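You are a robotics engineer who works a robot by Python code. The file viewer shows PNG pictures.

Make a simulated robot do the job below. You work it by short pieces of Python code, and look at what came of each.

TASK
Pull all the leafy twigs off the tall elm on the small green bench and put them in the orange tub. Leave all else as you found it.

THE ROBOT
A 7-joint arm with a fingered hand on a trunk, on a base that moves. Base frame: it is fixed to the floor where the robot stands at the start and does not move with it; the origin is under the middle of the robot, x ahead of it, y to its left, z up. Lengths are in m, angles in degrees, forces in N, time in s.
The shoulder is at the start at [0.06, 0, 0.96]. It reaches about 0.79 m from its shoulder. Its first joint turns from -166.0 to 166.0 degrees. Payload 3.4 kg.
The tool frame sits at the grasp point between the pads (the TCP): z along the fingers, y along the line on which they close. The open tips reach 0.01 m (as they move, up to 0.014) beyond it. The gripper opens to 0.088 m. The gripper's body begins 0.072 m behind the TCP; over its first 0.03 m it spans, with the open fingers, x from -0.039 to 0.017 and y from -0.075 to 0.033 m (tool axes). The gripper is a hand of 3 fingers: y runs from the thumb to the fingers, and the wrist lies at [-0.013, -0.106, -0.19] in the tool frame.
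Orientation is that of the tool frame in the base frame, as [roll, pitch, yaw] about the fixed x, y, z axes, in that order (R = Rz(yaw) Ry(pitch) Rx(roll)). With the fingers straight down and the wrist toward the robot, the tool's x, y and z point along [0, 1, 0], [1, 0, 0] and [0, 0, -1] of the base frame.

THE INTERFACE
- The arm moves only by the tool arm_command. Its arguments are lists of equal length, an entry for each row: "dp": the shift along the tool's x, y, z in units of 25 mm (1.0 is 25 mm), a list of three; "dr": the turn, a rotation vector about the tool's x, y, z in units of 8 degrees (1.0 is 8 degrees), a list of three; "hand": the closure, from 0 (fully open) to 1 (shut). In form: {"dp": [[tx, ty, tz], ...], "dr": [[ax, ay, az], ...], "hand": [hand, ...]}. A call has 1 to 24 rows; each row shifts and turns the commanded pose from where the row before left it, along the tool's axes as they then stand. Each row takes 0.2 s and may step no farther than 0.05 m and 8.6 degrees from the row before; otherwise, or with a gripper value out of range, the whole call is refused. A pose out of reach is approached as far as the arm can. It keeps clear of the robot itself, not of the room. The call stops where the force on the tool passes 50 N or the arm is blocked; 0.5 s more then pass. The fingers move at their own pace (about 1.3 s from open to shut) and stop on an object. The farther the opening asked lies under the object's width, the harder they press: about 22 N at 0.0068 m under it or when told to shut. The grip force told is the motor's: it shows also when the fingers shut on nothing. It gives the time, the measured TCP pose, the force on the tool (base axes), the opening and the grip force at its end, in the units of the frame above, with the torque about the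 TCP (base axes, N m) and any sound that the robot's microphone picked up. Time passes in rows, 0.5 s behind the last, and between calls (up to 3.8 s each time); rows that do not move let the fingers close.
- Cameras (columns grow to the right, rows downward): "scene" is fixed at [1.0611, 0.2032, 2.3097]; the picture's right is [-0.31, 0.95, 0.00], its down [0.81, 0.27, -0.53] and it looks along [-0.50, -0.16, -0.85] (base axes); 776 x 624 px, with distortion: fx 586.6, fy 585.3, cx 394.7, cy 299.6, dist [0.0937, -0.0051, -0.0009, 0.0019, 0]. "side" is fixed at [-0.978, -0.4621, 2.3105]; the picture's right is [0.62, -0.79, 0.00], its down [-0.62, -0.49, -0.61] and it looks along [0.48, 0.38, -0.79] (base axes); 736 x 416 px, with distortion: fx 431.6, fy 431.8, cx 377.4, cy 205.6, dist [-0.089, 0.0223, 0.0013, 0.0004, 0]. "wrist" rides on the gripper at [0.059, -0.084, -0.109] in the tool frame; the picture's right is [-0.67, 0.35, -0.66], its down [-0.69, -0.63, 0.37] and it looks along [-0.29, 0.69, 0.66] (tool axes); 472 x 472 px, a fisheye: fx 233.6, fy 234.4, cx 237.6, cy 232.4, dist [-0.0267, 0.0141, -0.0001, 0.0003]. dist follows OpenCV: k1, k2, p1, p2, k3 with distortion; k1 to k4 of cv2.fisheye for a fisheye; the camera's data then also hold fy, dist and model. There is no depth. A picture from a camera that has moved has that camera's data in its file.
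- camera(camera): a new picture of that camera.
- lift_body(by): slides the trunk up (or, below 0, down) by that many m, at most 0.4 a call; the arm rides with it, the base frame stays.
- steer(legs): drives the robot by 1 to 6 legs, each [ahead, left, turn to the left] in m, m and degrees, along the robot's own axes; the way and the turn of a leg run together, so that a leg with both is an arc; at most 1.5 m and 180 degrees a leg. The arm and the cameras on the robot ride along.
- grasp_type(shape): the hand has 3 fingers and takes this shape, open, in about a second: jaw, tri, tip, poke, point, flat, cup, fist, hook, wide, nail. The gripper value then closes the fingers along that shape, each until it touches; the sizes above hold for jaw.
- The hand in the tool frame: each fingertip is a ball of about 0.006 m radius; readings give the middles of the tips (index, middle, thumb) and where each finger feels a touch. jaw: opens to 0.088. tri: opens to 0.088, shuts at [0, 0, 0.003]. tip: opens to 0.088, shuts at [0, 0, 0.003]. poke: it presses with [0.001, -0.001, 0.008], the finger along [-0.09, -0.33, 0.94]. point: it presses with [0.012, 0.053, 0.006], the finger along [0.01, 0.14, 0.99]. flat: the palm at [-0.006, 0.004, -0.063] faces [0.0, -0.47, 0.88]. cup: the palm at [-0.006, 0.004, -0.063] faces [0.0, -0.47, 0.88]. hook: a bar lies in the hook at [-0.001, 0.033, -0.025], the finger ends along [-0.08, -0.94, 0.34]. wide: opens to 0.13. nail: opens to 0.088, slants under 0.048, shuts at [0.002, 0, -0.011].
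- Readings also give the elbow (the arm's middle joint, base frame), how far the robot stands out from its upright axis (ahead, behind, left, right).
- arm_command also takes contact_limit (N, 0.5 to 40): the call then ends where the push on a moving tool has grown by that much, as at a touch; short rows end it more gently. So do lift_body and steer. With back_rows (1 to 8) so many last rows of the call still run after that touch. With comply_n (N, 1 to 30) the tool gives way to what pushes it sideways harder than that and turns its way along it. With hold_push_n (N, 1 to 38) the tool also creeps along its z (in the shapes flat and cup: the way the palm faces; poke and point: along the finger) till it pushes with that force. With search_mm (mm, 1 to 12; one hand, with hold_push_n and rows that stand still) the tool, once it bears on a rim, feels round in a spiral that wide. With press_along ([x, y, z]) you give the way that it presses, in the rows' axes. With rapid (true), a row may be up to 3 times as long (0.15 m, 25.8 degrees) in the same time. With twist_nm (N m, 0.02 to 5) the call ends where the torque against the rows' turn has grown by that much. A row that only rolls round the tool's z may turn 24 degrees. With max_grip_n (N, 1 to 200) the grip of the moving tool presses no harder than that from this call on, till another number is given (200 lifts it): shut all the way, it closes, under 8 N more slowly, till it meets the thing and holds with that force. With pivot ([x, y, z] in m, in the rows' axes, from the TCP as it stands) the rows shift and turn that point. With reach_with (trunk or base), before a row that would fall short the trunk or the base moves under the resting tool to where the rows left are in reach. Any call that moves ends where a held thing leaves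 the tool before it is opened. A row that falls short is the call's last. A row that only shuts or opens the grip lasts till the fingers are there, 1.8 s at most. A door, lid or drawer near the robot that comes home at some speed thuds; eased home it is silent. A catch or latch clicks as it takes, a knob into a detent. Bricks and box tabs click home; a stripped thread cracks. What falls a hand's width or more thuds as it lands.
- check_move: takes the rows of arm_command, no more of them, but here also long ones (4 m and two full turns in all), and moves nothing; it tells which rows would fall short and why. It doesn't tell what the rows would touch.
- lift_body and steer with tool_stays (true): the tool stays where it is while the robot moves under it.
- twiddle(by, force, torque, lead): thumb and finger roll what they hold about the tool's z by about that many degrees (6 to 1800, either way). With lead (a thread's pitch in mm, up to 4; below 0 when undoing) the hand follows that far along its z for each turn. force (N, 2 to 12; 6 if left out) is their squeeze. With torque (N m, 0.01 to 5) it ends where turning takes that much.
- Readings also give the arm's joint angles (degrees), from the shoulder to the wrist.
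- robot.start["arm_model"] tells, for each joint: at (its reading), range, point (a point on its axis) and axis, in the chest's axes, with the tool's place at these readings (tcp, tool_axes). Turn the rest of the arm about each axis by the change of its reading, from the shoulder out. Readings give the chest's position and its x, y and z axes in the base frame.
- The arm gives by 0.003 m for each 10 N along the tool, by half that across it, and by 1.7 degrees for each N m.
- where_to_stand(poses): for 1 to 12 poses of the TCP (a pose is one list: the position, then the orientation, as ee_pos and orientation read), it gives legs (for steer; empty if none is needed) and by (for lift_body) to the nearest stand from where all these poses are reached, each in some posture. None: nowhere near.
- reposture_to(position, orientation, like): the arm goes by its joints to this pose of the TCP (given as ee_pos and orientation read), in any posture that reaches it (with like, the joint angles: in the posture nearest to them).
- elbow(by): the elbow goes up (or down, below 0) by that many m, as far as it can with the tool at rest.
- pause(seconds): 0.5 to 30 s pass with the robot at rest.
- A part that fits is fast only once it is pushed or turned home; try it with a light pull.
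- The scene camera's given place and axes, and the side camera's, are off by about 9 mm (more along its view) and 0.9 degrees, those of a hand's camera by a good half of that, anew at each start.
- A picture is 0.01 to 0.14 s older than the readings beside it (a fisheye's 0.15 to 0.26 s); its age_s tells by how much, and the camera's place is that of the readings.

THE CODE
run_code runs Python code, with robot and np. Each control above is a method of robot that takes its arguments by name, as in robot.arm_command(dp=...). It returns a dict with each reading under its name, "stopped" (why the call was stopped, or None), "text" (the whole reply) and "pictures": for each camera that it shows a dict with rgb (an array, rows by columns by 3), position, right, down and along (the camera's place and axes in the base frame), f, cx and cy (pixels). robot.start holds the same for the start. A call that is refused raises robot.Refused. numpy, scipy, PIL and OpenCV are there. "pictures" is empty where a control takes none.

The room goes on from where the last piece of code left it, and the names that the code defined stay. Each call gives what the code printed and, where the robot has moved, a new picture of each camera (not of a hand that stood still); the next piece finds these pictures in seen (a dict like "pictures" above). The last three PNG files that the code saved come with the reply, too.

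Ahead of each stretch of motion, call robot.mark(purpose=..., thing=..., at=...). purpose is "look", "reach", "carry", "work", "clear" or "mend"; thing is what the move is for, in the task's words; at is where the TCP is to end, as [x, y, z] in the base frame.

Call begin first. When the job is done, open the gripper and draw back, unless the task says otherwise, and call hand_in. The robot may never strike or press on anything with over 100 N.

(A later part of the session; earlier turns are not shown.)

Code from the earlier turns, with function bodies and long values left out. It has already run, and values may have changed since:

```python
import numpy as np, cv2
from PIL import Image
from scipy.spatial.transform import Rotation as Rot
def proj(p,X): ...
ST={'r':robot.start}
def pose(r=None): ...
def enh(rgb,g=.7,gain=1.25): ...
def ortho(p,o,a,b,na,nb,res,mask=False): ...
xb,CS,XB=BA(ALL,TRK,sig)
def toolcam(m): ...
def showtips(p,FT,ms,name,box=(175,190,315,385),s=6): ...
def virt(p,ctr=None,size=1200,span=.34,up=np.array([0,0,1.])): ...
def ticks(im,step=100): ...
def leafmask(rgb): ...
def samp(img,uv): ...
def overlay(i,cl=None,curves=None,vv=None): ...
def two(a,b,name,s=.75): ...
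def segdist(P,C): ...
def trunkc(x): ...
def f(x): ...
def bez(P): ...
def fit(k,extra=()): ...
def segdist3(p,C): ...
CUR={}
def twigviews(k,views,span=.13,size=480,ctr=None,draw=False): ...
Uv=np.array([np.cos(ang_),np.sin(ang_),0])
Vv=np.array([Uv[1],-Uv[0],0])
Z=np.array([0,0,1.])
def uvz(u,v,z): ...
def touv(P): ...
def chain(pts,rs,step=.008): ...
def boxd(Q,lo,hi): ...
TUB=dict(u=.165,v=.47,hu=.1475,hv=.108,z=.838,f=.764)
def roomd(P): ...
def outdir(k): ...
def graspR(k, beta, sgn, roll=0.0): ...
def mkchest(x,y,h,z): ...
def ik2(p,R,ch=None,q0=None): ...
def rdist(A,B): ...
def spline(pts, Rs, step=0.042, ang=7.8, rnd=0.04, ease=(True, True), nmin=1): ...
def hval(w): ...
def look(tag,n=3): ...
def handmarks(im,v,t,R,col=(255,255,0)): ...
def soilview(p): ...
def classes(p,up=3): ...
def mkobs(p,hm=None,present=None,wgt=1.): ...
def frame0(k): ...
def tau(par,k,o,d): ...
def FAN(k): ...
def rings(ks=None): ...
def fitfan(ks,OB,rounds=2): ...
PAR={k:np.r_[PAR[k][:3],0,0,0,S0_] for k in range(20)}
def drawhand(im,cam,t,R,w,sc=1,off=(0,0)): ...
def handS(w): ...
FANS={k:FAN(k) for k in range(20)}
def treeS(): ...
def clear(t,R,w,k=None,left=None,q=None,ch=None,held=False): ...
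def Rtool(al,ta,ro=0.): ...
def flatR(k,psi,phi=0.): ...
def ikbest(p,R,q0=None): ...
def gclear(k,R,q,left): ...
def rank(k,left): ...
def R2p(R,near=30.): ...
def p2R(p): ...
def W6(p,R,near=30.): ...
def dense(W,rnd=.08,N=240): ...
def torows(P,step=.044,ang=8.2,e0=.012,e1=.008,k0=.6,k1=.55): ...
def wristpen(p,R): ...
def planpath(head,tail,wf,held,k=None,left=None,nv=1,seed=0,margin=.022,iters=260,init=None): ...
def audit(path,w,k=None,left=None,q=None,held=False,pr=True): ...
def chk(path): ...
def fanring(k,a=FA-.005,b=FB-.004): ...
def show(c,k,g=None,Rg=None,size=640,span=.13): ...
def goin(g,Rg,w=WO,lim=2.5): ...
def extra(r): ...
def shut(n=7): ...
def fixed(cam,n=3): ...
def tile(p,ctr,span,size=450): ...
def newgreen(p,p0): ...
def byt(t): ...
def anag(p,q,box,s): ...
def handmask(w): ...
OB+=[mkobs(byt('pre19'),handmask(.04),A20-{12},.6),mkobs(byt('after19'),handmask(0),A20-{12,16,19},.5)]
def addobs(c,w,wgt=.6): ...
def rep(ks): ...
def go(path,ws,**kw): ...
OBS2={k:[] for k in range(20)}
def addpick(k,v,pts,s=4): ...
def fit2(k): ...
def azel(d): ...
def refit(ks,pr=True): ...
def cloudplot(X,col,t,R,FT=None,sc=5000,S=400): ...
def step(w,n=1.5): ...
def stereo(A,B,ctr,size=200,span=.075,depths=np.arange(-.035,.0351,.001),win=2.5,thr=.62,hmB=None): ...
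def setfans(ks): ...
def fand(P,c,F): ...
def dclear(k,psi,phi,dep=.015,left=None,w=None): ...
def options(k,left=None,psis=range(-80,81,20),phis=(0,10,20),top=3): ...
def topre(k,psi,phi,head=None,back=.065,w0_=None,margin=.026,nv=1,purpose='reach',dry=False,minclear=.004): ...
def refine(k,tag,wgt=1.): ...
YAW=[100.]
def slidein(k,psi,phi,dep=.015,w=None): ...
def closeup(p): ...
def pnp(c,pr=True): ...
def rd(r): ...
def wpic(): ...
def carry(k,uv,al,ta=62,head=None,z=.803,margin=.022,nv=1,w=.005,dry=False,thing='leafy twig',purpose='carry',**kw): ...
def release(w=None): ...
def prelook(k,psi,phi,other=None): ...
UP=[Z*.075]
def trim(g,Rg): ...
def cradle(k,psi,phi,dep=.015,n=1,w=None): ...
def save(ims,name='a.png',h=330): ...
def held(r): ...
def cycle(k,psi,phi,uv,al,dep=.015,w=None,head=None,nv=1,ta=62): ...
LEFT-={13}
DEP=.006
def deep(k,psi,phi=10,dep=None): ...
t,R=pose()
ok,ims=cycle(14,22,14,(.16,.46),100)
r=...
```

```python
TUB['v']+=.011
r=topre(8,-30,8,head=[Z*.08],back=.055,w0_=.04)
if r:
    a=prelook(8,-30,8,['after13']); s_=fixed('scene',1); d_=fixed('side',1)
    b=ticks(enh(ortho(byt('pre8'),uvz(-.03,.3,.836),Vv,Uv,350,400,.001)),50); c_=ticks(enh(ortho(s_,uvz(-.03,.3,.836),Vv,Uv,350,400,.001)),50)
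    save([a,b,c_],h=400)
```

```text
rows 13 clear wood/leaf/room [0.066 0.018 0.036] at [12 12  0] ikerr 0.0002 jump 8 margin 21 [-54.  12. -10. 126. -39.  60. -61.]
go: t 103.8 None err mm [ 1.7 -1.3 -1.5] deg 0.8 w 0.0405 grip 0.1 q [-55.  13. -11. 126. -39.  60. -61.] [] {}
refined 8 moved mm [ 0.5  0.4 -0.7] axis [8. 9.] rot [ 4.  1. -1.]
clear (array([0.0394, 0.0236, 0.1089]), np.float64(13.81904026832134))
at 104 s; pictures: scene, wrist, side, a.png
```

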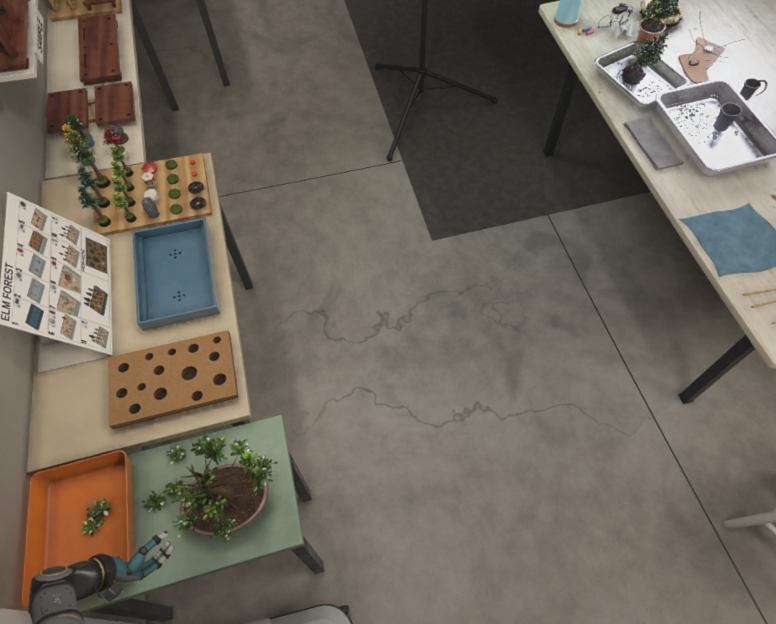

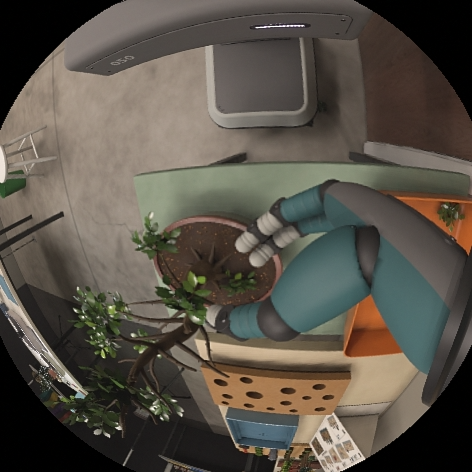

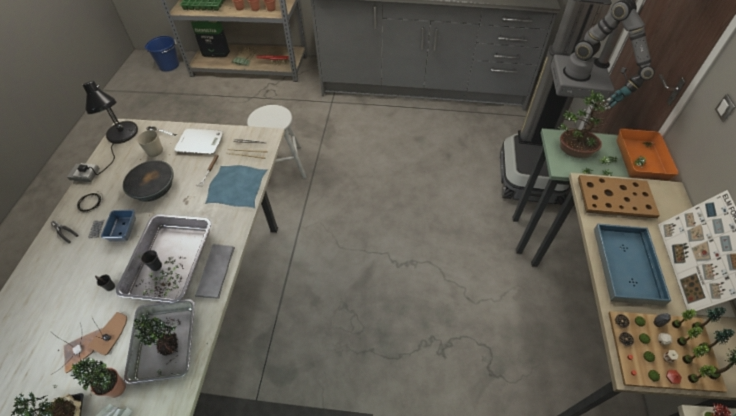

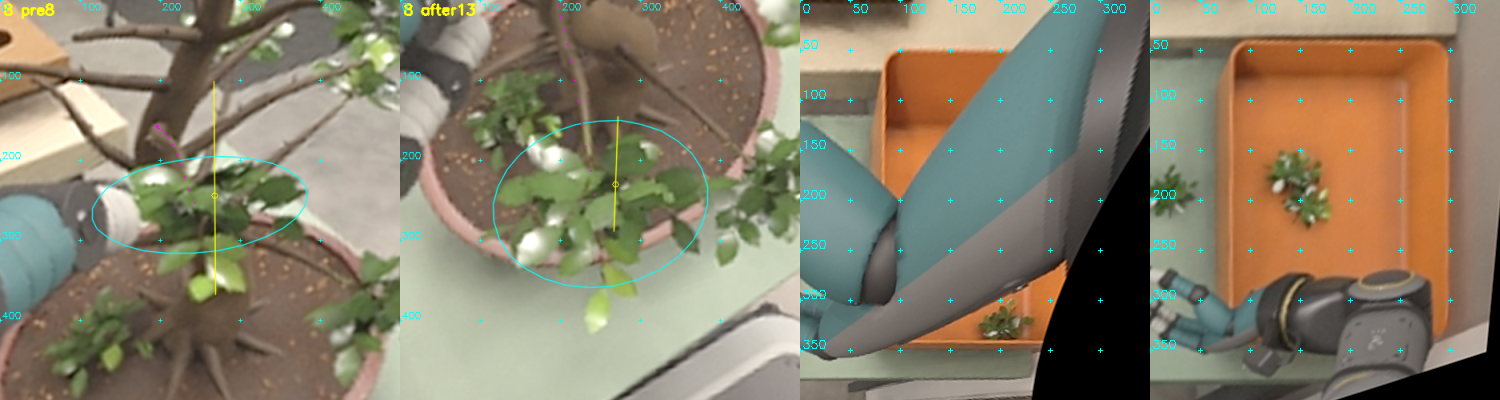

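```python
TUB.update(u=.158,v=.489)
def cycle(k,psi,phi,uv,al,dep=None,w=None,head=None,nv=1,ta=62,z=.815):
    ok,ims=cradle(k,psi,phi,dep,w=w); ims=[ims[-1]] if ok else [ims[0],ims[-1]]
    if not ok: print('NOT HELD'); return False,ims
    LEFT.discard(k); r=carry(k,uv,al,ta=ta,head=head or [FANS[k][1][:,0]*.04],z=z,nv=nv)
    if not held(r): print('LOST OR NOT RUN'); return False,ims+[closeup(wpic())]
    r=release(.034); ims.append(cv2.resize(wpic()['rgb'],(450,450)))
    return not (r.get('touch') and any(r['touch'])),ims
ok,ims=cycle(8,-30,8,(.225,.47),150)
if ok:
    for k in (15,18,10,2,11,17,3): print(k,[o[1:] for o in options(k,psis=range(-75,76,15),phis=(0,8,16),top=2)])
save(ims,h=300)
```

```text
rows 6 clear wood/leaf/room [0.039 0.024 0.109] at [5 5 5] ikerr 0.0002 jump 3 margin 18 [-51.  13. -16. 129. -46.  53. -62.]
go: t 105.4 None err mm [-1.9  1.1 -1.8] deg 0.7 w 0.0405 grip 0.0 q [-50.  13. -16. 129. -46.  52. -62.] [] {}
tool err [0.2 1.2 2.5]
trim None
t 107.4 w 0.0101 grip 1.2 F [0.09, 0.02, 0.16] [9.0, 8.0, -16.0] {'touch': [[5.2, 4.5, 2.4], [-8.6, 3.1, 2.4], [0.8, -10.6, 1.0]], 'heard': 'pop'} None
t 107.9 w 0.01 grip 0.8 F [-0.36, 0.25, -0.05] [9.0, 8.0, -16.0] {'touch': [[4.8, 4.1, 1.8], [-9.0, 2.4, 1.7], [0.2, -11.5, 1.5]]} None
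rows 13 clear wood/leaf/room [0.042 0.027 0.031] at [ 0  0 12] ikerr 0.0001 jump 8 margin 16 [-37.  57.   5.  77.   7.  46. -85.]
go: t 110.9 None err mm [-0.7  1.  -0.7] deg 0.1 w 0.0098 grip 0.9 q [-36.  57.   6.  76.   6.  46. -84.] [] {'touch': [[0.0054, 0.0037, 0.0021], [-0.0089, 0.0017, 0.0016], [0.0011, -0.0106, 0.0012]]}
t 112.2 w 0.0315 grip 0.0 F [0.2, 0.26, 0.18] [24.0, 23.0, -24.0] {} None
15 [(-15, 8, array([ 0.015, -0.003,  0.188]), 22), (-15, 16, array([ 0.013, -0.004,  0.19 ]), 26)]
18 [(0, 8, array([0.019, 0.005, 0.216]), 25), (0, 16, array([0.017, 0.005, 0.219]), 20)]
10 [(75, 0, array([ 0.032, -0.004,  0.134]), 17), (60, 0, array([ 0.03 , -0.005,  0.136]), 26)]
2 [(60, 8, array([0.056, 0.034, 0.053]), 10), (75, 8, array([0.051, 0.017, 0.049]), 20)]
11 [(60, 16, array([0.032, 0.014, 0.146]), 20), (-45, 16, array([0.026, 0.013, 0.149]), 17)]
17 [(-30, 8, array([0.017, 0.013, 0.207]), 44), (-30, 0, array([0.02 , 0.014, 0.204]), 38)]
3 [(-30, 16, array([0.046, 0.016, 0.065]), 15), (-45, 8, array([0.043, 0.006, 0.06 ]), 28)]
at 112 s; pictures: scene, wrist, side, a.png
```

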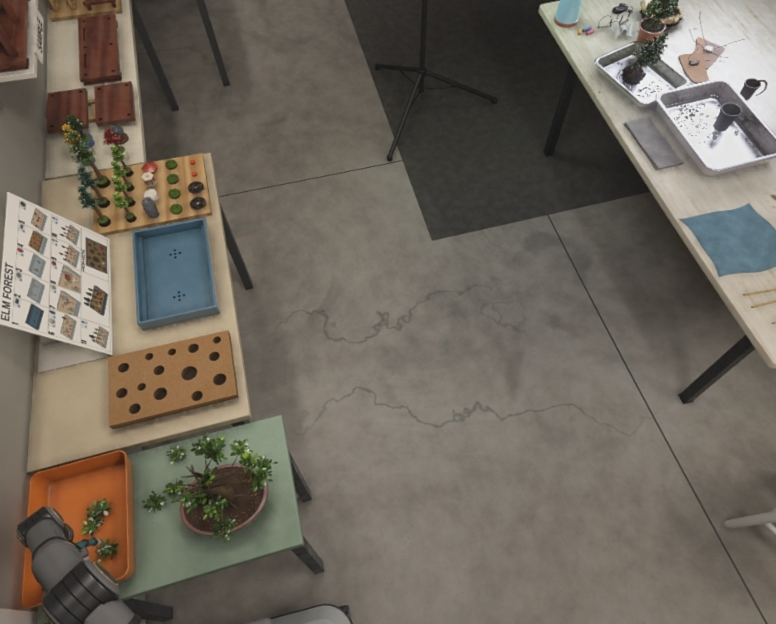

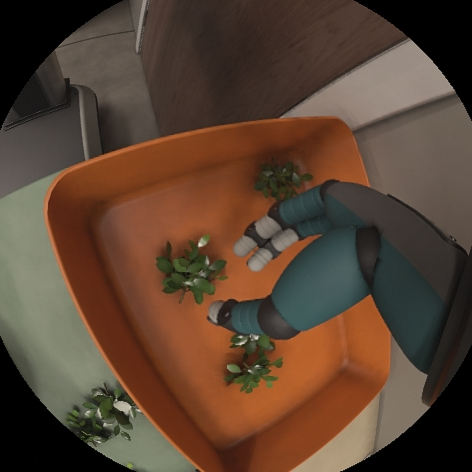

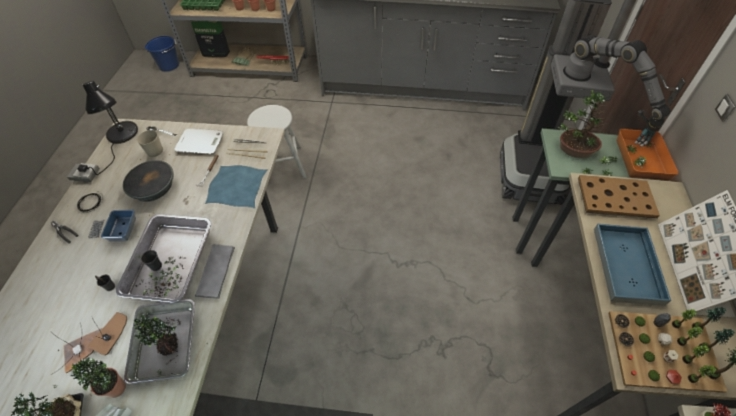

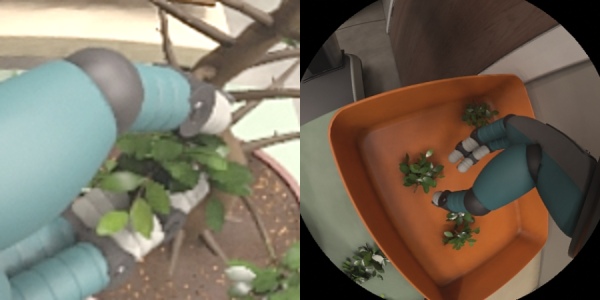

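```python
def fand(P,c,F):
    Q=(P-c)@F+[0,0,.0015]; rr=.008; rad=np.hypot(Q[:,0]/(.026-rr),Q[:,1]/(.031-rr))+1e-9; ip=(rad-1)*np.hypot(Q[:,0],Q[:,1])/rad; dn=np.abs(Q[:,2])-(.0115-rr)
    return np.hypot(np.maximum(ip,0),np.maximum(dn,0))+np.minimum(np.maximum(ip,dn),0)-rr
def deep(k,psi,phi=10,dep=None):
    dep=DEP if dep in (None,.015) else dep
    c,F=FANS[k]; a=flatR(k,psi,0)[:,2]; R=flatR(k,psi,phi)
    return c+a*dep-F[:,2]*.0012+R[:,0]*.0018,R,a
WO=.038
def topre(k,psi,phi,head=None,back=.055,w0_=None,margin=.026,nv=1,purpose='reach',dry=False,minclear=.004,w=None,iters=250):
    w=w or WO; g,Rg,a=deep(k,psi,phi); t,R=pose(); w0=W6(t,R,YAW[0]); wg=W6(g,Rg); pre=wg-np.r_[a*back,0,0,0]
    hd=[w0]+[w0+np.r_[h,0,0,0] for h in (head or [])]
    w0_=ST['r']['grip_width'] if w0_ is None else w0_
    P,c=planpath(hd,[pre-np.r_[a*.015,0,0,0],pre],lambda s:w,False,margin=margin,iters=iters,nv=nv)
    path=torows(P,step=.042); n=len(path); ws=[w0_]*2+[w]*(n-2); o=audit(path,ws)
    if dry or o[1]>1e-3 or o[0].min()<minclear or o[2]>25: print('NOT RUN',o[0].T.round(3)); return None
    robot.mark(purpose=purpose,thing='leafy twig',at=g.tolist())
    r=go(path,ws); YAW[0]=wg[3]; return r
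print([ (psi,phi,dclear(11,psi,phi)) for psi in (60,70,80) for phi in (8,14)])
r=topre(11,68,13,head=[Z*.065],w0_=.034)
if r: save([prelook(11,68,13,['pre6','pre14'])],h=400)
```

```text
[(60, 8, None), (60, 14, (array([0.0326, 0.0162, 0.1468]), np.float64(15.643476828914684))), (70, 8, (array([0.0297, 0.0162, 0.1401]), np.float64(19.3728752824695))), (70, 14, (array([0.0288, 0.0159, 0.1443]), np.float64(27.17812803414332))), (80, 8, (array([0.0244, 0.0161, 0.1378]), np.float64(29.02956708949953))), (80, 14, (array([0.023 , 0.0158, 0.1418]), np.float64(35.1552390691389)))]
rows 14 clear wood/leaf/room [0.042 0.014 0.032] at [13 13  0] ikerr 0.0001 jump 6 margin 27 [-33.  58. -29.  49. -13.  86. -41.]
go: t 115.4 None err mm [-0.4  0.1 -1.9] deg 0.3 w 0.0362 grip 0.1 q [-33.  58. -28.  49. -14.  86. -41.] [] {}
refined 11 moved mm [-0.2 -0.6  0.2] axis [-153.   21.] rot [-2. -7.  6.]
clear (array([0.0302, 0.0155, 0.1441]), np.float64(23.169024039098765))
at 115 s; pictures: scene, wrist, side, a.png
```

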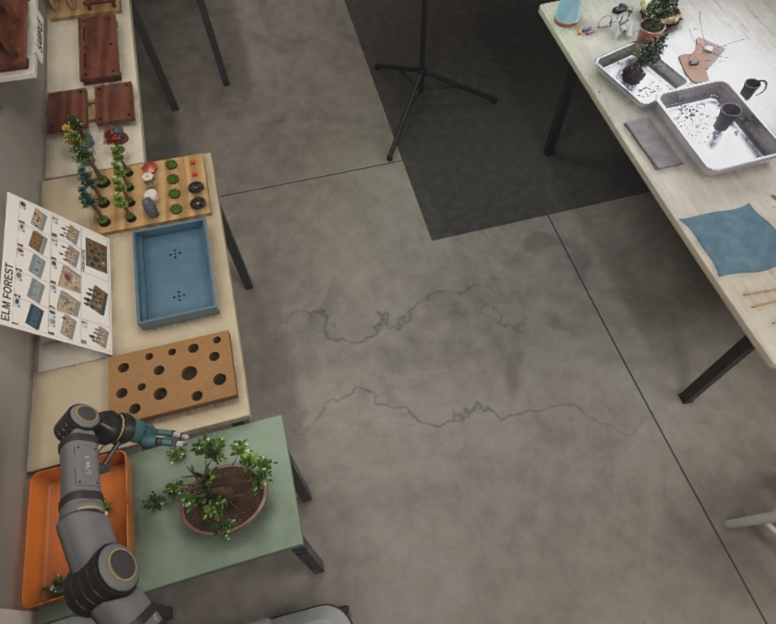

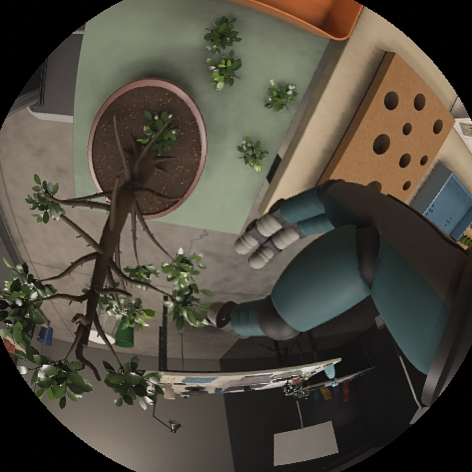

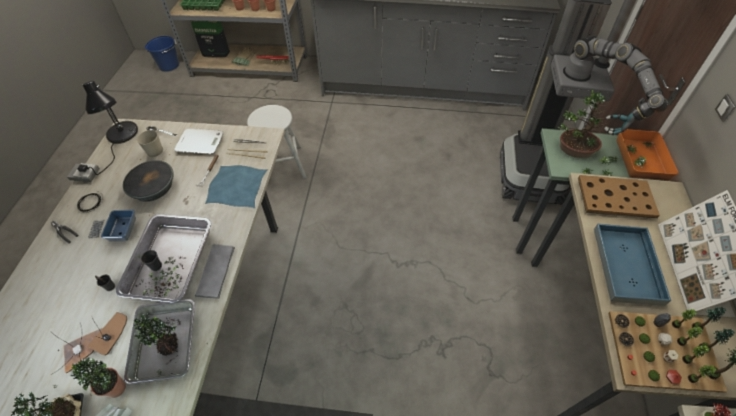

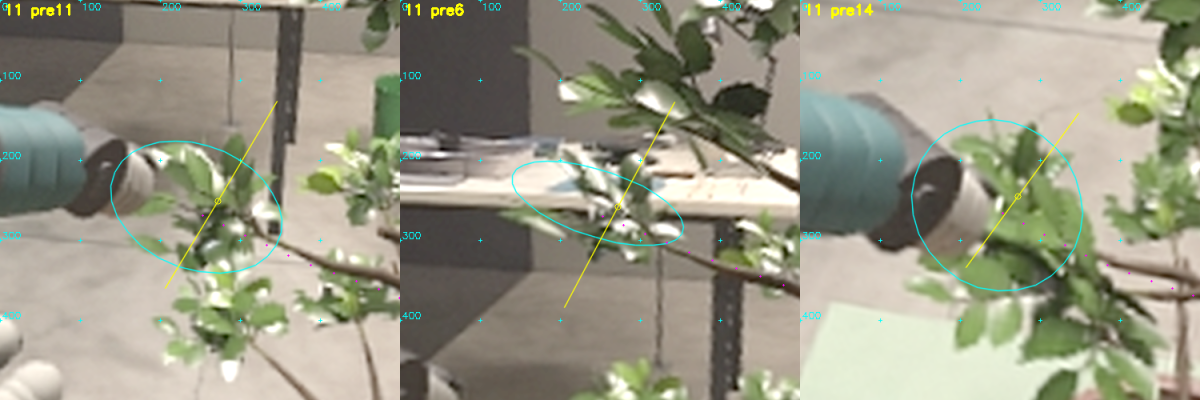

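```python
def pullhead(k,psi):
    d=FANS[k][1][:,0]; a=flatR(k,psi,0)[:,2]
    return [d*.04] if abs(psi)<35 else [d*.02-a*.004,d*.028-a*.04]
ok,ims=cycle(11,68,13,(.095,.46),100,head=pullhead(11,68))
if ok:
    for w in (.038,.032): print(w,[(psi,phi,dclear(15,psi,phi,w=w)) for psi in (-30,-15,0) for phi in (4,)])
    print([o[1:] for o in options(18,psis=range(-45,46,15),phis=(0,8,16),top=3)])
save(ims,h=300)
```

```text
rows 6 clear wood/leaf/room [0.03  0.016 0.144] at [5 5 5] ikerr 0.0001 jump 5 margin 31 [-34.  49. -31.  68. -16.  76. -41.]
go: t 116.9 None err mm [ 1.  -2.4  2.5] deg 0.2 w 0.0362 grip 0.0 q [-34.  49. -30.  67. -16.  76. -41.] [] {}
tool err [-0.1 -1.7 -3.2]
trim None
t 118.3 w 0.0166 grip 1.1 F [-0.29, -0.24, -0.22] [13.0, 16.0, -16.0] {'touch': [[3.5, 9.3, 1.6], [-9.8, 10.7, 2.2], [-1.2, -8.6, 2.8]]} None
t 118.8 w 0.0166 grip 1.3 F [-0.58, 0.02, -0.08] [14.0, 16.0, -16.0] {'touch': [[3.9, 8.7, 2.0], [-9.8, 11.6, 2.1], [-1.6, -8.7, 3.1]]} None
rows 19 clear wood/leaf/room [0.03  0.032 0.03 ] at [ 0  0 10] ikerr 0.0070 jump 26 margin 10 [-29.  91.  19.  12. -14.  69. -39.]
NOT RUN [[0.03  0.039 0.049 0.045 0.048 0.059 0.062 0.075 0.098 0.1   0.1   0.1   0.1   0.1   0.1   0.1   0.1   0.1   0.1  ]
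 [0.032 0.043 0.067 0.095 0.1   0.1   0.1   0.1   0.1   0.1   0.1   0.1   0.1   0.1   0.1   0.097 0.089 0.088 0.088]
 [0.156 0.164 0.166 0.152 0.137 0.123 0.114 0.09  0.06  0.037 0.03  0.046 0.051 0.054 0.056 0.053 0.036 0.034 0.031]]
LOST OR NOT RUN
at 119 s; pictures: scene, wrist, side, a.png
```

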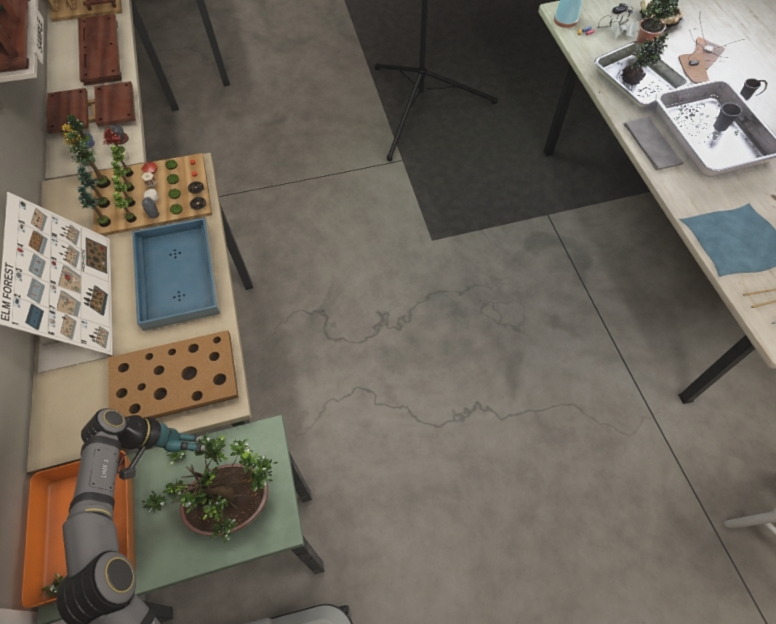

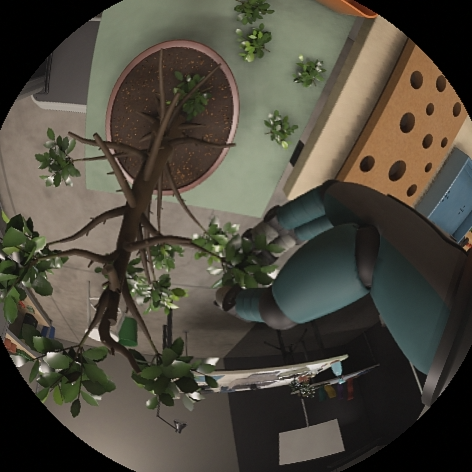

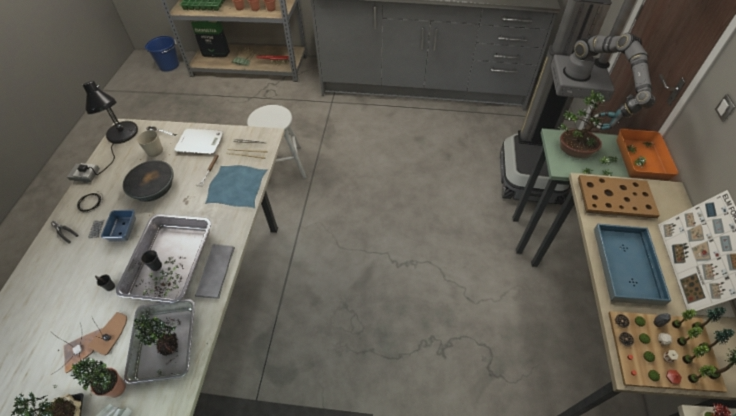

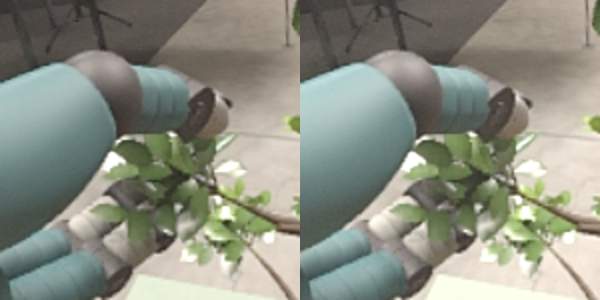

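```python
ims=[]
r=carry(11,(.165,.485),105,head=pullhead(11,68),z=.818)
if held(r):
    release(.034); ims.append(cv2.resize(wpic()['rgb'],(450,450)))
    for w in (.036,.031): print(w,[(psi,dclear(15,psi,4,w=w)) for psi in (-30,-15,0)])
    print([o[1:] for o in options(18,psis=range(-45,46,15),phis=(0,8,16),top=3)])
    print([o[1:] for o in options(10,psis=range(-90,91,15),phis=(0,8,16),top=3)])
```

```text
rows 15 clear wood/leaf/room [0.03  0.032 0.034] at [ 0  0 14] ikerr 0.0001 jump 9 margin 28 [-38.  68.  -3.  55.  10.  51. -43.]
go: t 122.3 None err mm [ 1.8 -1.1 -0.5] deg 0.4 w 0.0164 grip 1.0 q [-38.  68.  -3.  54.  10.  51. -43.] ['pop'] {'touch': [[0.0053, 0.0092, 0.0024], [-0.0088, 0.0094, 0.002], [0.0007, -0.0094, 0.0031]]}
t 123.6 w 0.0316 grip 0.1 F [0.1, -0.1, 0.0] [24.0, 23.0, -23.0] {} None
0.036 [(-30, (array([ 0.017 , -0.0037,  0.1871]), np.float64(24.714122615028696))), (-15, (array([ 0.0169, -0.0016,  0.1885]), np.float64(18.784764176204646))), (0, (array([ 0.0163, -0.0015,  0.1897]), np.float64(8.607615064961795)))]
0.031 [(-30, (array([ 0.0177, -0.0026,  0.1886]), np.float64(24.714122615028696))), (-15, (array([ 0.0182, -0.0006,  0.1899]), np.float64(18.784764176204646))), (0, (array([ 0.0179, -0.0003,  0.1911]), np.float64(8.607615064961795)))]
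[(0, 8, array([0.02 , 0.006, 0.218]), 25), (0, 16, array([0.017, 0.006, 0.22 ]), 20), (15, 16, array([0.015, 0.006, 0.22 ]), 34)]
[(75, 0, array([ 0.032, -0.002,  0.135]), 17), (60, 0, array([ 0.03 , -0.003,  0.137]), 26), (45, 0, array([ 0.029, -0.003,  0.14 ]), 17)]
at 124 s; pictures: scene, wrist, side
```

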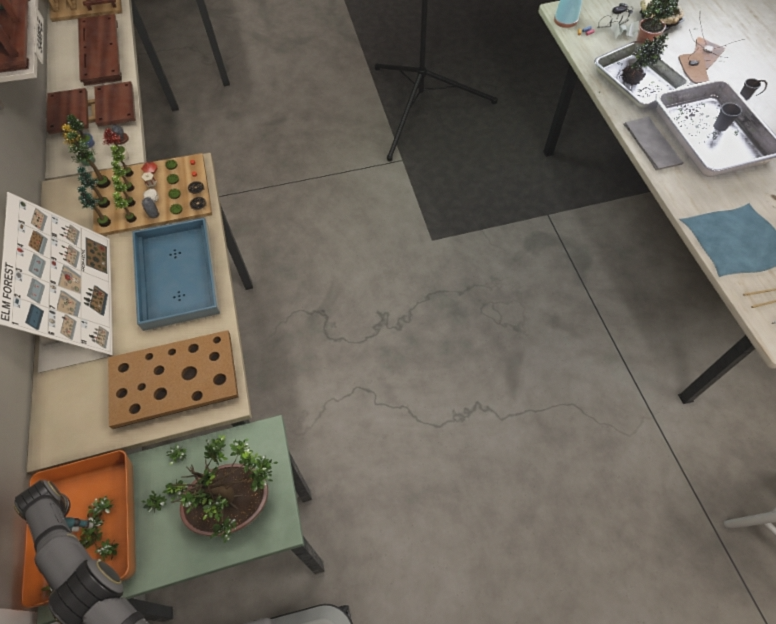

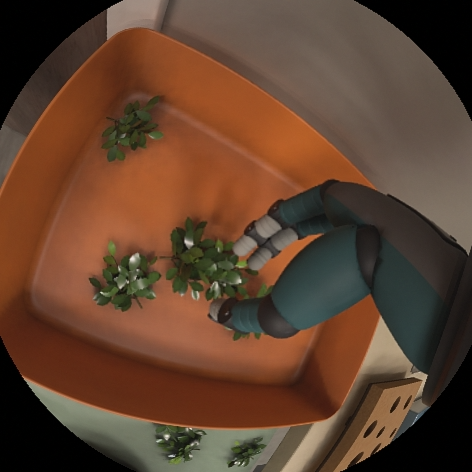

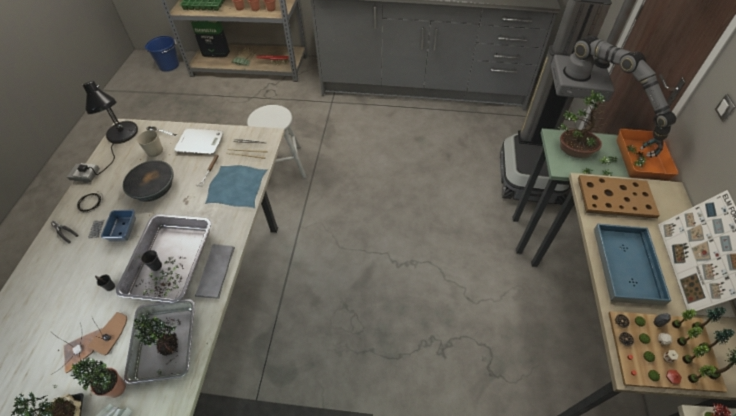

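```python
EA=np.array([.0235,.0295,.0108])
def fand(P,c,F):
    Q=(P-c)@F+[0,0,.001]; t=np.zeros(len(Q)); A2=EA**2; out=((Q/EA)**2).sum(1)>1
    t=np.maximum(0,np.linalg.norm(Q*EA,axis=1)-A2.max())
    for _ in range(7):
        u=Q*EA/(t[:,None]+A2); f=(u*u).sum(1); df=-2*(u*u/(t[:,None]+A2)).sum(1); s=np.sqrt(f); t=np.maximum(0,t-(1-1/(s+1e-12))*2*s**3/(df-1e-12))
    d=np.linalg.norm(Q-Q*A2/(t[:,None]+A2),axis=1)
    return np.where(out,d,-(1-np.sqrt(((Q/EA)**2).sum(1)))*EA[2])
print(fand(np.array([[.04,0,-.001],[0,0,.019],[0,.05,-.001],[.02,.02,.01]]),np.zeros(3),np.eye(3)))
addobs(byt('pre11'),.036,.0) if False else None
fitfan(sorted(LEFT),OB,1); setfans(LEFT)
def table(k,left,psis,phi=6,w=.036):
    s=''
    for psi in psis:
        d=dclear(k,psi,phi,left=left,w=w)
        if d: s+=' %d:(%d,%d,%d m%d y%d)'%(psi,*(d[0]*1000),d[1],R2p(flatR(k,psi,phi))[0])
    print(k,'left',sorted(set(left)&{10,15,18,17,2}),s)
ps=range(-100,81,20)
table(15,LEFT,ps); table(18,LEFT,ps); table(10,LEFT,ps); table(15,LEFT-{18},ps); table(18,LEFT-{15},ps); table(10,LEFT-{15},ps); table(2,LEFT-{15,10},ps)
```

```text
[0.0165 0.0092 0.0205 0.0079]
15 left [2, 10, 15, 17, 18]  -80:(20,-3,146 m6 y138) -60:(17,-4,159 m20 y156) -40:(16,-3,187 m30 y172) -20:(16,-1,189 m22 y188) 0:(15,0,190 m7 y203) 20:(16,0,189 m11 y-140) 40:(17,-4,187 m19 y-125) 60:(20,-9,185 m26 y-109) 80:(16,-15,179 m16 y-91)
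18 left [2, 10, 15, 17, 18]  -100:(2,-16,149 m13 y152) -80:(15,-18,170 m25 y172) -60:(24,-12,208 m23 y190) -40:(22,-6,214 m17 y207) -20:(21,2,216 m0 y-137) 0:(19,7,217 m25 y-122) 20:(16,7,217 m36 y-107) 40:(15,6,215 m21 y-91) 60:(16,7,213 m4 y-75)
10 left [2, 10, 15, 17, 18]  -100:(16,0,132 m24 y136) -80:(34,2,137 m11 y156) -60:(38,4,141 m0 y176) 20:(27,3,147 m2 y-111) 40:(27,2,145 m14 y-93) 60:(29,3,141 m27 y-75) 80:(32,3,138 m16 y-56)
15 left [2, 10, 15, 17]  -80:(20,7,146 m6 y138) -60:(17,7,159 m20 y156) -40:(16,6,187 m30 y172) -20:(16,5,189 m22 y188) 0:(15,3,190 m7 y203) 20:(16,1,189 m11 y-140) 40:(17,-2,187 m19 y-125) 60:(20,-9,185 m26 y-109) 80:(16,-15,179 m16 y-91)
18 left [2, 10, 17, 18]  -100:(2,13,149 m13 y152) -80:(15,13,170 m25 y172) -60:(24,16,208 m23 y190) -40:(22,19,214 m17 y207) -20:(21,18,216 m0 y-137) 0:(19,18,217 m25 y-122) 20:(16,19,217 m36 y-107) 40:(15,21,215 m21 y-91) 60:(16,19,213 m4 y-75)
10 left [2, 10, 17, 18]  -100:(16,32,132 m24 y136) -80:(34,34,137 m11 y156) -60:(38,34,141 m0 y176) 20:(27,33,147 m2 y-111) 40:(27,33,145 m14 y-93) 60:(29,31,141 m27 y-75) 80:(32,14,138 m16 y-56)
2 left [2, 17, 18]  -100:(18,80,43 m23 y122) -80:(41,78,48 m10 y142) 60:(57,37,53 m10 y-82) 80:(45,13,47 m23 y-62)
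at 124 s; pictures: none, as the robot has not moved
```

```python
r=topre(18,12,6,head=[Z*.065],w0_=.034,w=.036,nv=2,iters=300)
if r: save([prelook(18,12,6,['pre11',3])],h=400)
```

```text
rows 30 clear wood/leaf/room [0.053 0.024 0.04 ] at [17 29  0] ikerr 0.0001 jump 10 margin 12 [-32. -12. -45. 114.   2.  70. 131.]
go: t 131.0 None err mm [-0.9  3.8 -0.3] deg 0.4 w 0.0343 grip 0.1 q [-32. -12. -44. 114.   2.  70. 130.] [] {}
refined 18 moved mm [ 0.1  0.8 -0.3] axis [55. 36.] rot [14.  1.  6.]
clear (array([0.0183, 0.0079, 0.2167]), np.float64(32.609213719146))
at 131 s; pictures: scene, wrist, side, a.png
```

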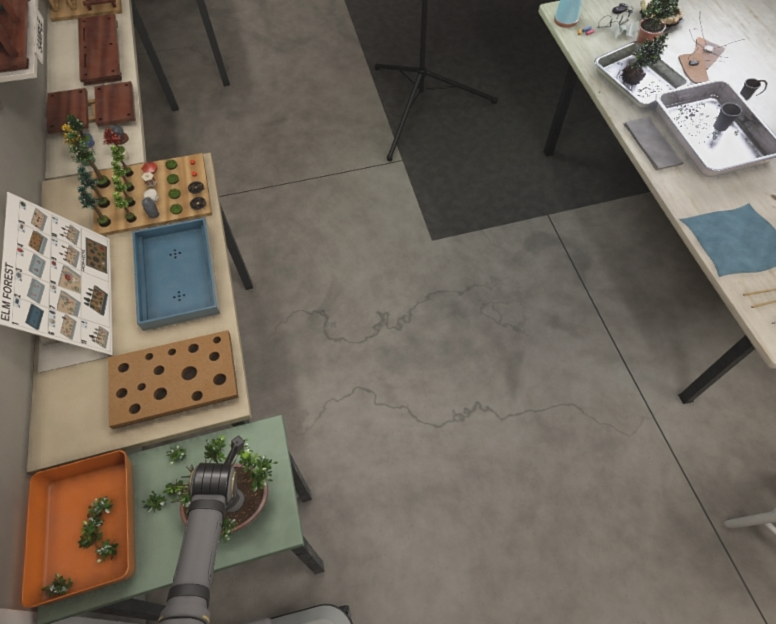

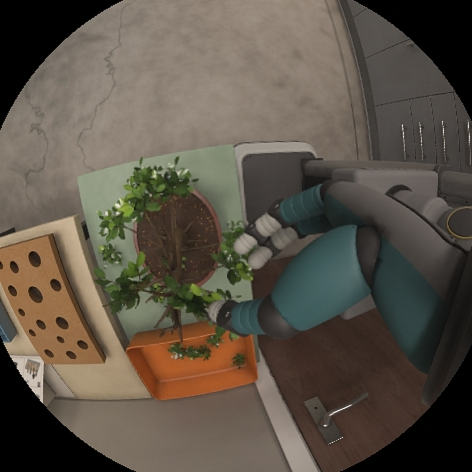

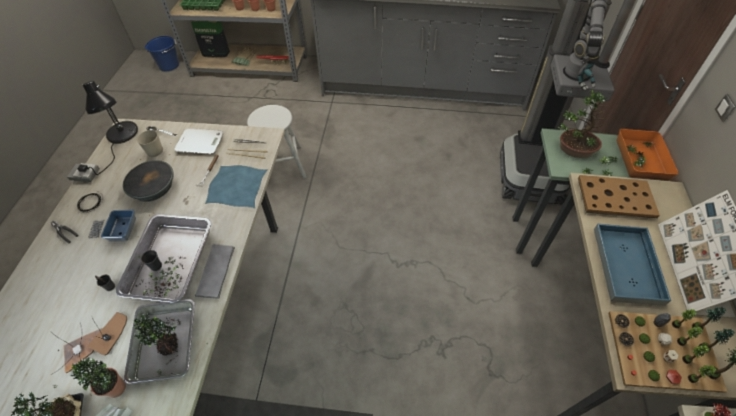

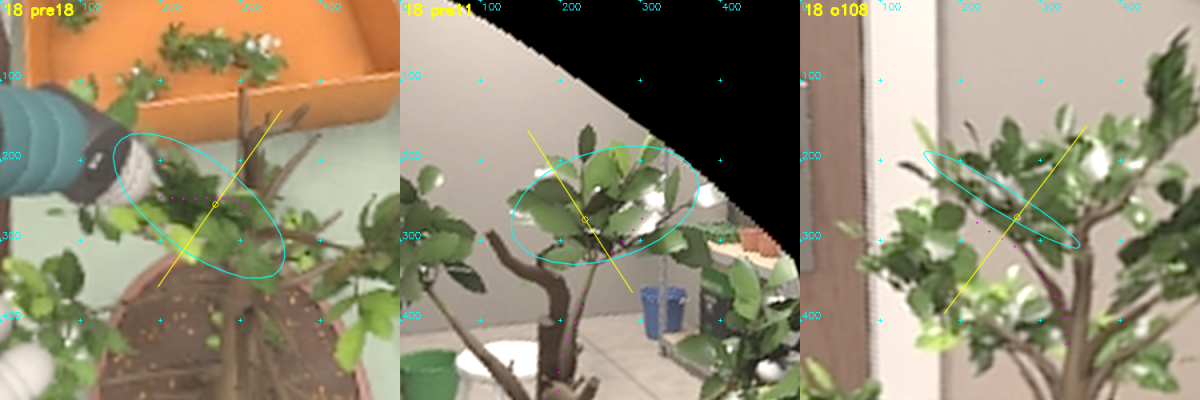

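```python
v=virt(byt('pre11'),FANS[18][0],500,.1); addpick(18,v,[(216,410),(230,365),(240,322)],3)
b=CUR[18][0]; CUR[18]=np.linspace(b,PAR[18][:3],41); refit([18]); print([np.abs(segdist(p,proj(cam,CUR[18]))[0]).round() for cam,p,s in OBS2[18]])
fitfan([18],OB,2); setfans([18]); print(azel(FANS[18][1][:,0]),np.degrees(PAR[18][3:6]).round(),FANS[18][1][:,2],FANS[18][0])
TS,TOWN=treeS(); t,R=pose()
for psi in (-20,-10,0,10): print(psi,round(rdist(R,flatR(18,psi,4))),dclear(18,psi,4,w=.035))
g,Rg,a=deep(18,-8,4)
save([ticks(show(c_,18,g,Rg,500,.1)) for c_ in (byt('pre18'),byt('pre11'),CS[3],byt('at12'))],h=400)
```

```text
18 branch az,el [44. 34.] blob [94. 59.] err 3.6 off [-5.6  6.7  8. ]
[array([4., 4., 5.]), array([0., 1., 2.]), array([ 1., 13.,  1.]), array([4., 8., 6.]), array([0., 1., 4.])]
[50. 34.] [17. -0. 10.] [-0.2886 -0.4851  0.8254] [ 0.8833 -0.2681  1.0832]
-20 37 (array([ 0.021 , -0.0005,  0.2146]), np.float64(0.2090723169078802))
-10 27 (array([0.021 , 0.0034, 0.2155]), np.float64(6.167000436984263))
0 17 (array([0.0213, 0.0062, 0.2163]), np.float64(21.702319651740876))
10 8 (array([0.02  , 0.007 , 0.2168]), np.float64(26.969352286839072))
at 131 s; pictures: a.png
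```

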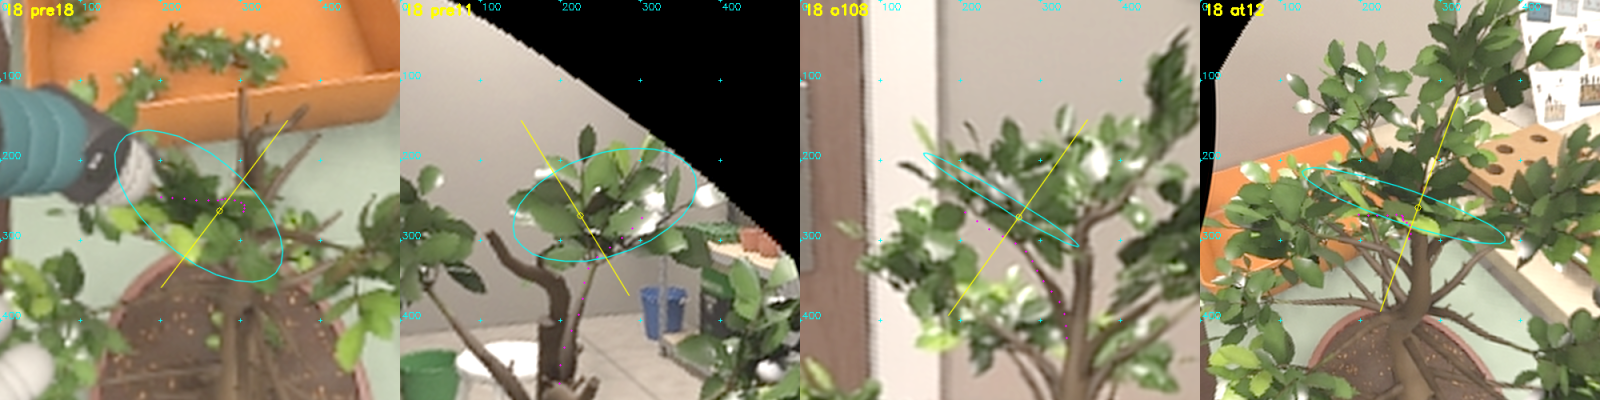

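```python
OBS2[18].pop(2); CUR[18]=np.linspace(CUR[18][0],PAR[18][:3],41); refit([18]); print([np.abs(segdist(p,proj(cam,CUR[18]))[0]).round() for cam,p,s in OBS2[18]])
fitfan([18],OB,2); setfans([18]); print(azel(FANS[18][1][:,0]),np.degrees(PAR[18][3:6]).round(),FANS[18][1][:,2],FANS[18][0],FAN(18)[1][:,2])
TS,TOWN=treeS()
for psi in (-20,-10,0,10): print(psi,round(rdist(R,flatR(18,psi,4))),dclear(18,psi,4,w=.035))
g,Rg,a=deep(18,0,4)
save([ticks(show(c_,18,g,Rg,500,.1)) for c_ in (byt('pre18'),byt('pre11'),CS[3],byt('at12'))],h=400)
```

```text
18 branch az,el [87. 48.] blob [102.  58.] err 1.8 off [0.1 0.4 2.4]
[array([5., 3., 1.]), array([1., 1., 1.]), array([5., 7., 5.]), array([0., 0., 0.])]
[78. 44.] [ -6.   6. -12.] [-0.0903 -0.6947  0.7136] [ 0.8832 -0.268   1.0828] [-0.1346 -0.6453  0.7519]
-20 19 (array([0.0174, 0.0153, 0.2174]), np.float64(23.08330017595244))
-10 14 (array([0.0165, 0.0141, 0.2179]), np.float64(30.393344033412117))
0 15 (array([0.0155, 0.0133, 0.2187]), np.float64(37.58090480296249))
10 21 (array([0.015 , 0.0127, 0.2184]), np.float64(32.92976578959714))
at 131 s; pictures: a.png
```

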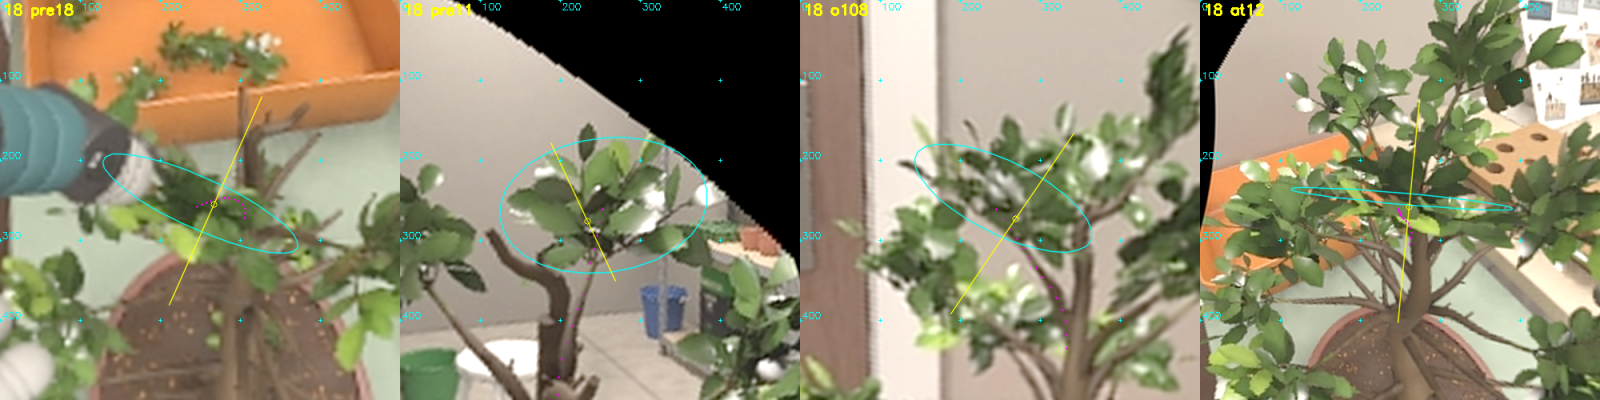

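```python
FANS[18]=FAN(18)
def slidein(k,psi,phi,dep=None,w=None):
    g,Rg,a=deep(k,psi,phi,dep); t,R=pose(); L=(g-t)@a; w=w or WO
    lat=(t-g)+a*L; rv=Rot.from_matrix(R.T@Rg).as_rotvec(); path=[]
    m=max(2,int(np.ceil(np.degrees(np.linalg.norm(rv))/7.5))); fr=list(np.linspace(0,.3,m+1)[1:])+[.56,.8,.95,1.]
    for i,s in enumerate(fr):
        u=min(1,(i+1)/m); path.append((g-a*L*(1-s)+lat*(1-u),R@Rot.from_rotvec(rv*u).as_matrix()))
    H,nf=handS(w); own=min((fand(H[:,:3]@R_.T+p_,*FANS[k])-H[:,3]).min() for p_,R_ in path); print('own gap %.3f'%own)
    audit(path,w,k); r=go(path,w); print('tool err',((pose()[0]-g)@Rg*1000).round(1)); return r,g,Rg
print(dclear(18,-5,2,w=.036))
ok,ims=cycle(18,-5,2,(.235,.485),0,w=.036,nv=2,z=.82)
if ok:
    table(15,LEFT,range(-60,1,10))
    r=topre(15,-45,6,head=[Z*.065],w0_=.034,w=.036,nv=2,iters=300)
    if r: ims.append(prelook(15,-45,6,['pre18','after13']))
save(ims,h=360)
```

```text
(array([0.0177, 0.0124, 0.2166]), np.float64(27.977298832669998))
own gap 0.008
rows 6 clear wood/leaf/room [0.019 0.012 0.217] at [5 5 5] ikerr 0.0001 jump 5 margin 28 [-34.  -7. -38. 118.  -2.  56. 136.]
go: t 132.6 None err mm [ 0.3 -4.   0.5] deg 0.3 w 0.0343 grip 0.0 q [-33.  -7. -38. 117.  -2.  56. 136.] [] {}
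tool err [-1.6 -3.   2.3]
trim [1.1 2.1 0. ]
t 133.3 w 0.0181 grip 0.0 F None [16.0, 14.0, -16.0] {'touch': [None, [-9.4, 8.5, 3.5], None]} None
t 133.9 w 0.0149 grip 1.4 F [0.38, 0.12, -0.26] [12.0, 11.0, -14.0] {'touch': [[6.5, 6.9, 2.1], [-9.2, 5.9, 2.0], [0.0, -9.1, 0.7]], 'heard': 'pop'} None
rows 19 clear wood/leaf/room [0.017 0.008 0.026] at [ 0  0 16] ikerr 0.0002 jump 7 margin 28 [-51.  52. -11.  84.  -0.  41.  75.]
go: t 138.3 None err mm [-2.9 -1.7  0. ] deg 0.5 w 0.0144 grip 0.5 q [-51.  52. -11.  84.   0.  42.  74.] [] {'touch': [[0.0058, 0.0071, 0.0023], [-0.0101, 0.0065, 0.0037], [0.0004, -0.0093, 0.0013]]}
t 139.6 w 0.0309 grip 0.0 F [-0.01, -0.16, -0.11] [22.0, 23.0, -23.0] {} None
15 left [2, 10, 15, 17]  -60:(18,7,160 m20 y156) -50:(17,7,177 m27 y164) -40:(16,6,187 m30 y172) -30:(16,6,188 m26 y180) -20:(16,5,189 m22 y188) -10:(15,4,190 m18 y196) 0:(15,3,190 m7 y203)
rows 24 clear wood/leaf/room [0.062 0.022 0.025] at [23 23  0] ikerr 0.0001 jump 9 margin 31 [-24.   9.   7. 108. -27.  83. -99.]
go: t 144.9 None err mm [-0.5 -0.1 -0.7] deg 0.3 w 0.0333 grip 0.1 q [-23.  10.   8. 108. -28.  83. -99.] [] {}
refined 15 moved mm [ 0.1 -0.3 -0.2] axis [24. 33.] rot [ 2. -1.  1.]
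clear (array([0.0177, 0.0056, 0.1855]), np.float64(31.531743424067038))
at 145 s; pictures: scene, wrist, side, a.png
```

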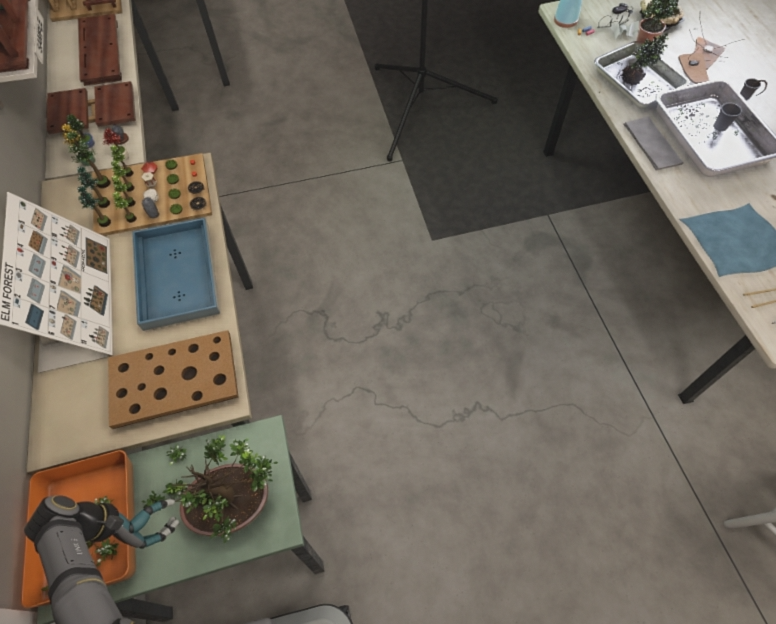

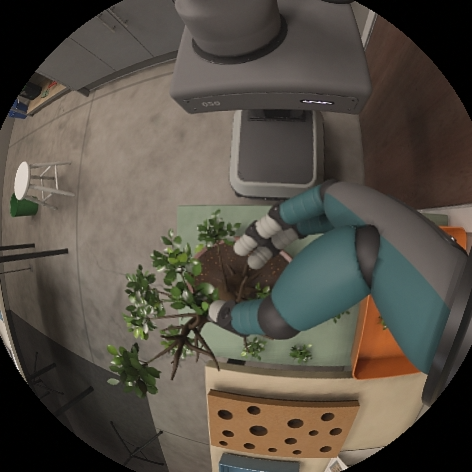

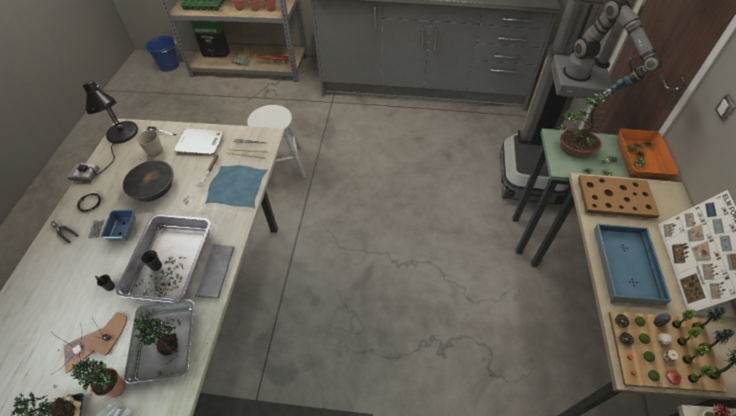

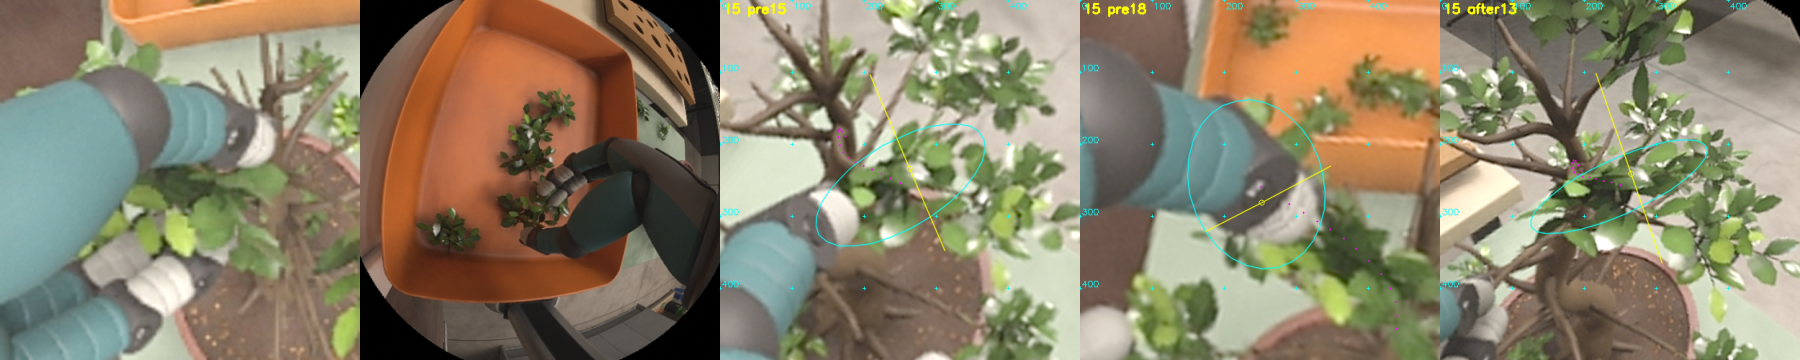

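```python
import inspect
print(LEFT,YAW,pose())
```

```text
{0, 2, 3, 5, 7, 10, 15, 17} [np.float64(168.93263979317874)] (array([ 0.9664, -0.3053,  1.0746]), array([[ 0.2447,  0.5983, -0.763 ],
       [ 0.8764,  0.2   ,  0.438 ],
       [ 0.4147, -0.7759, -0.4755]]))
at 145 s; pictures: none, as the robot has not moved
```

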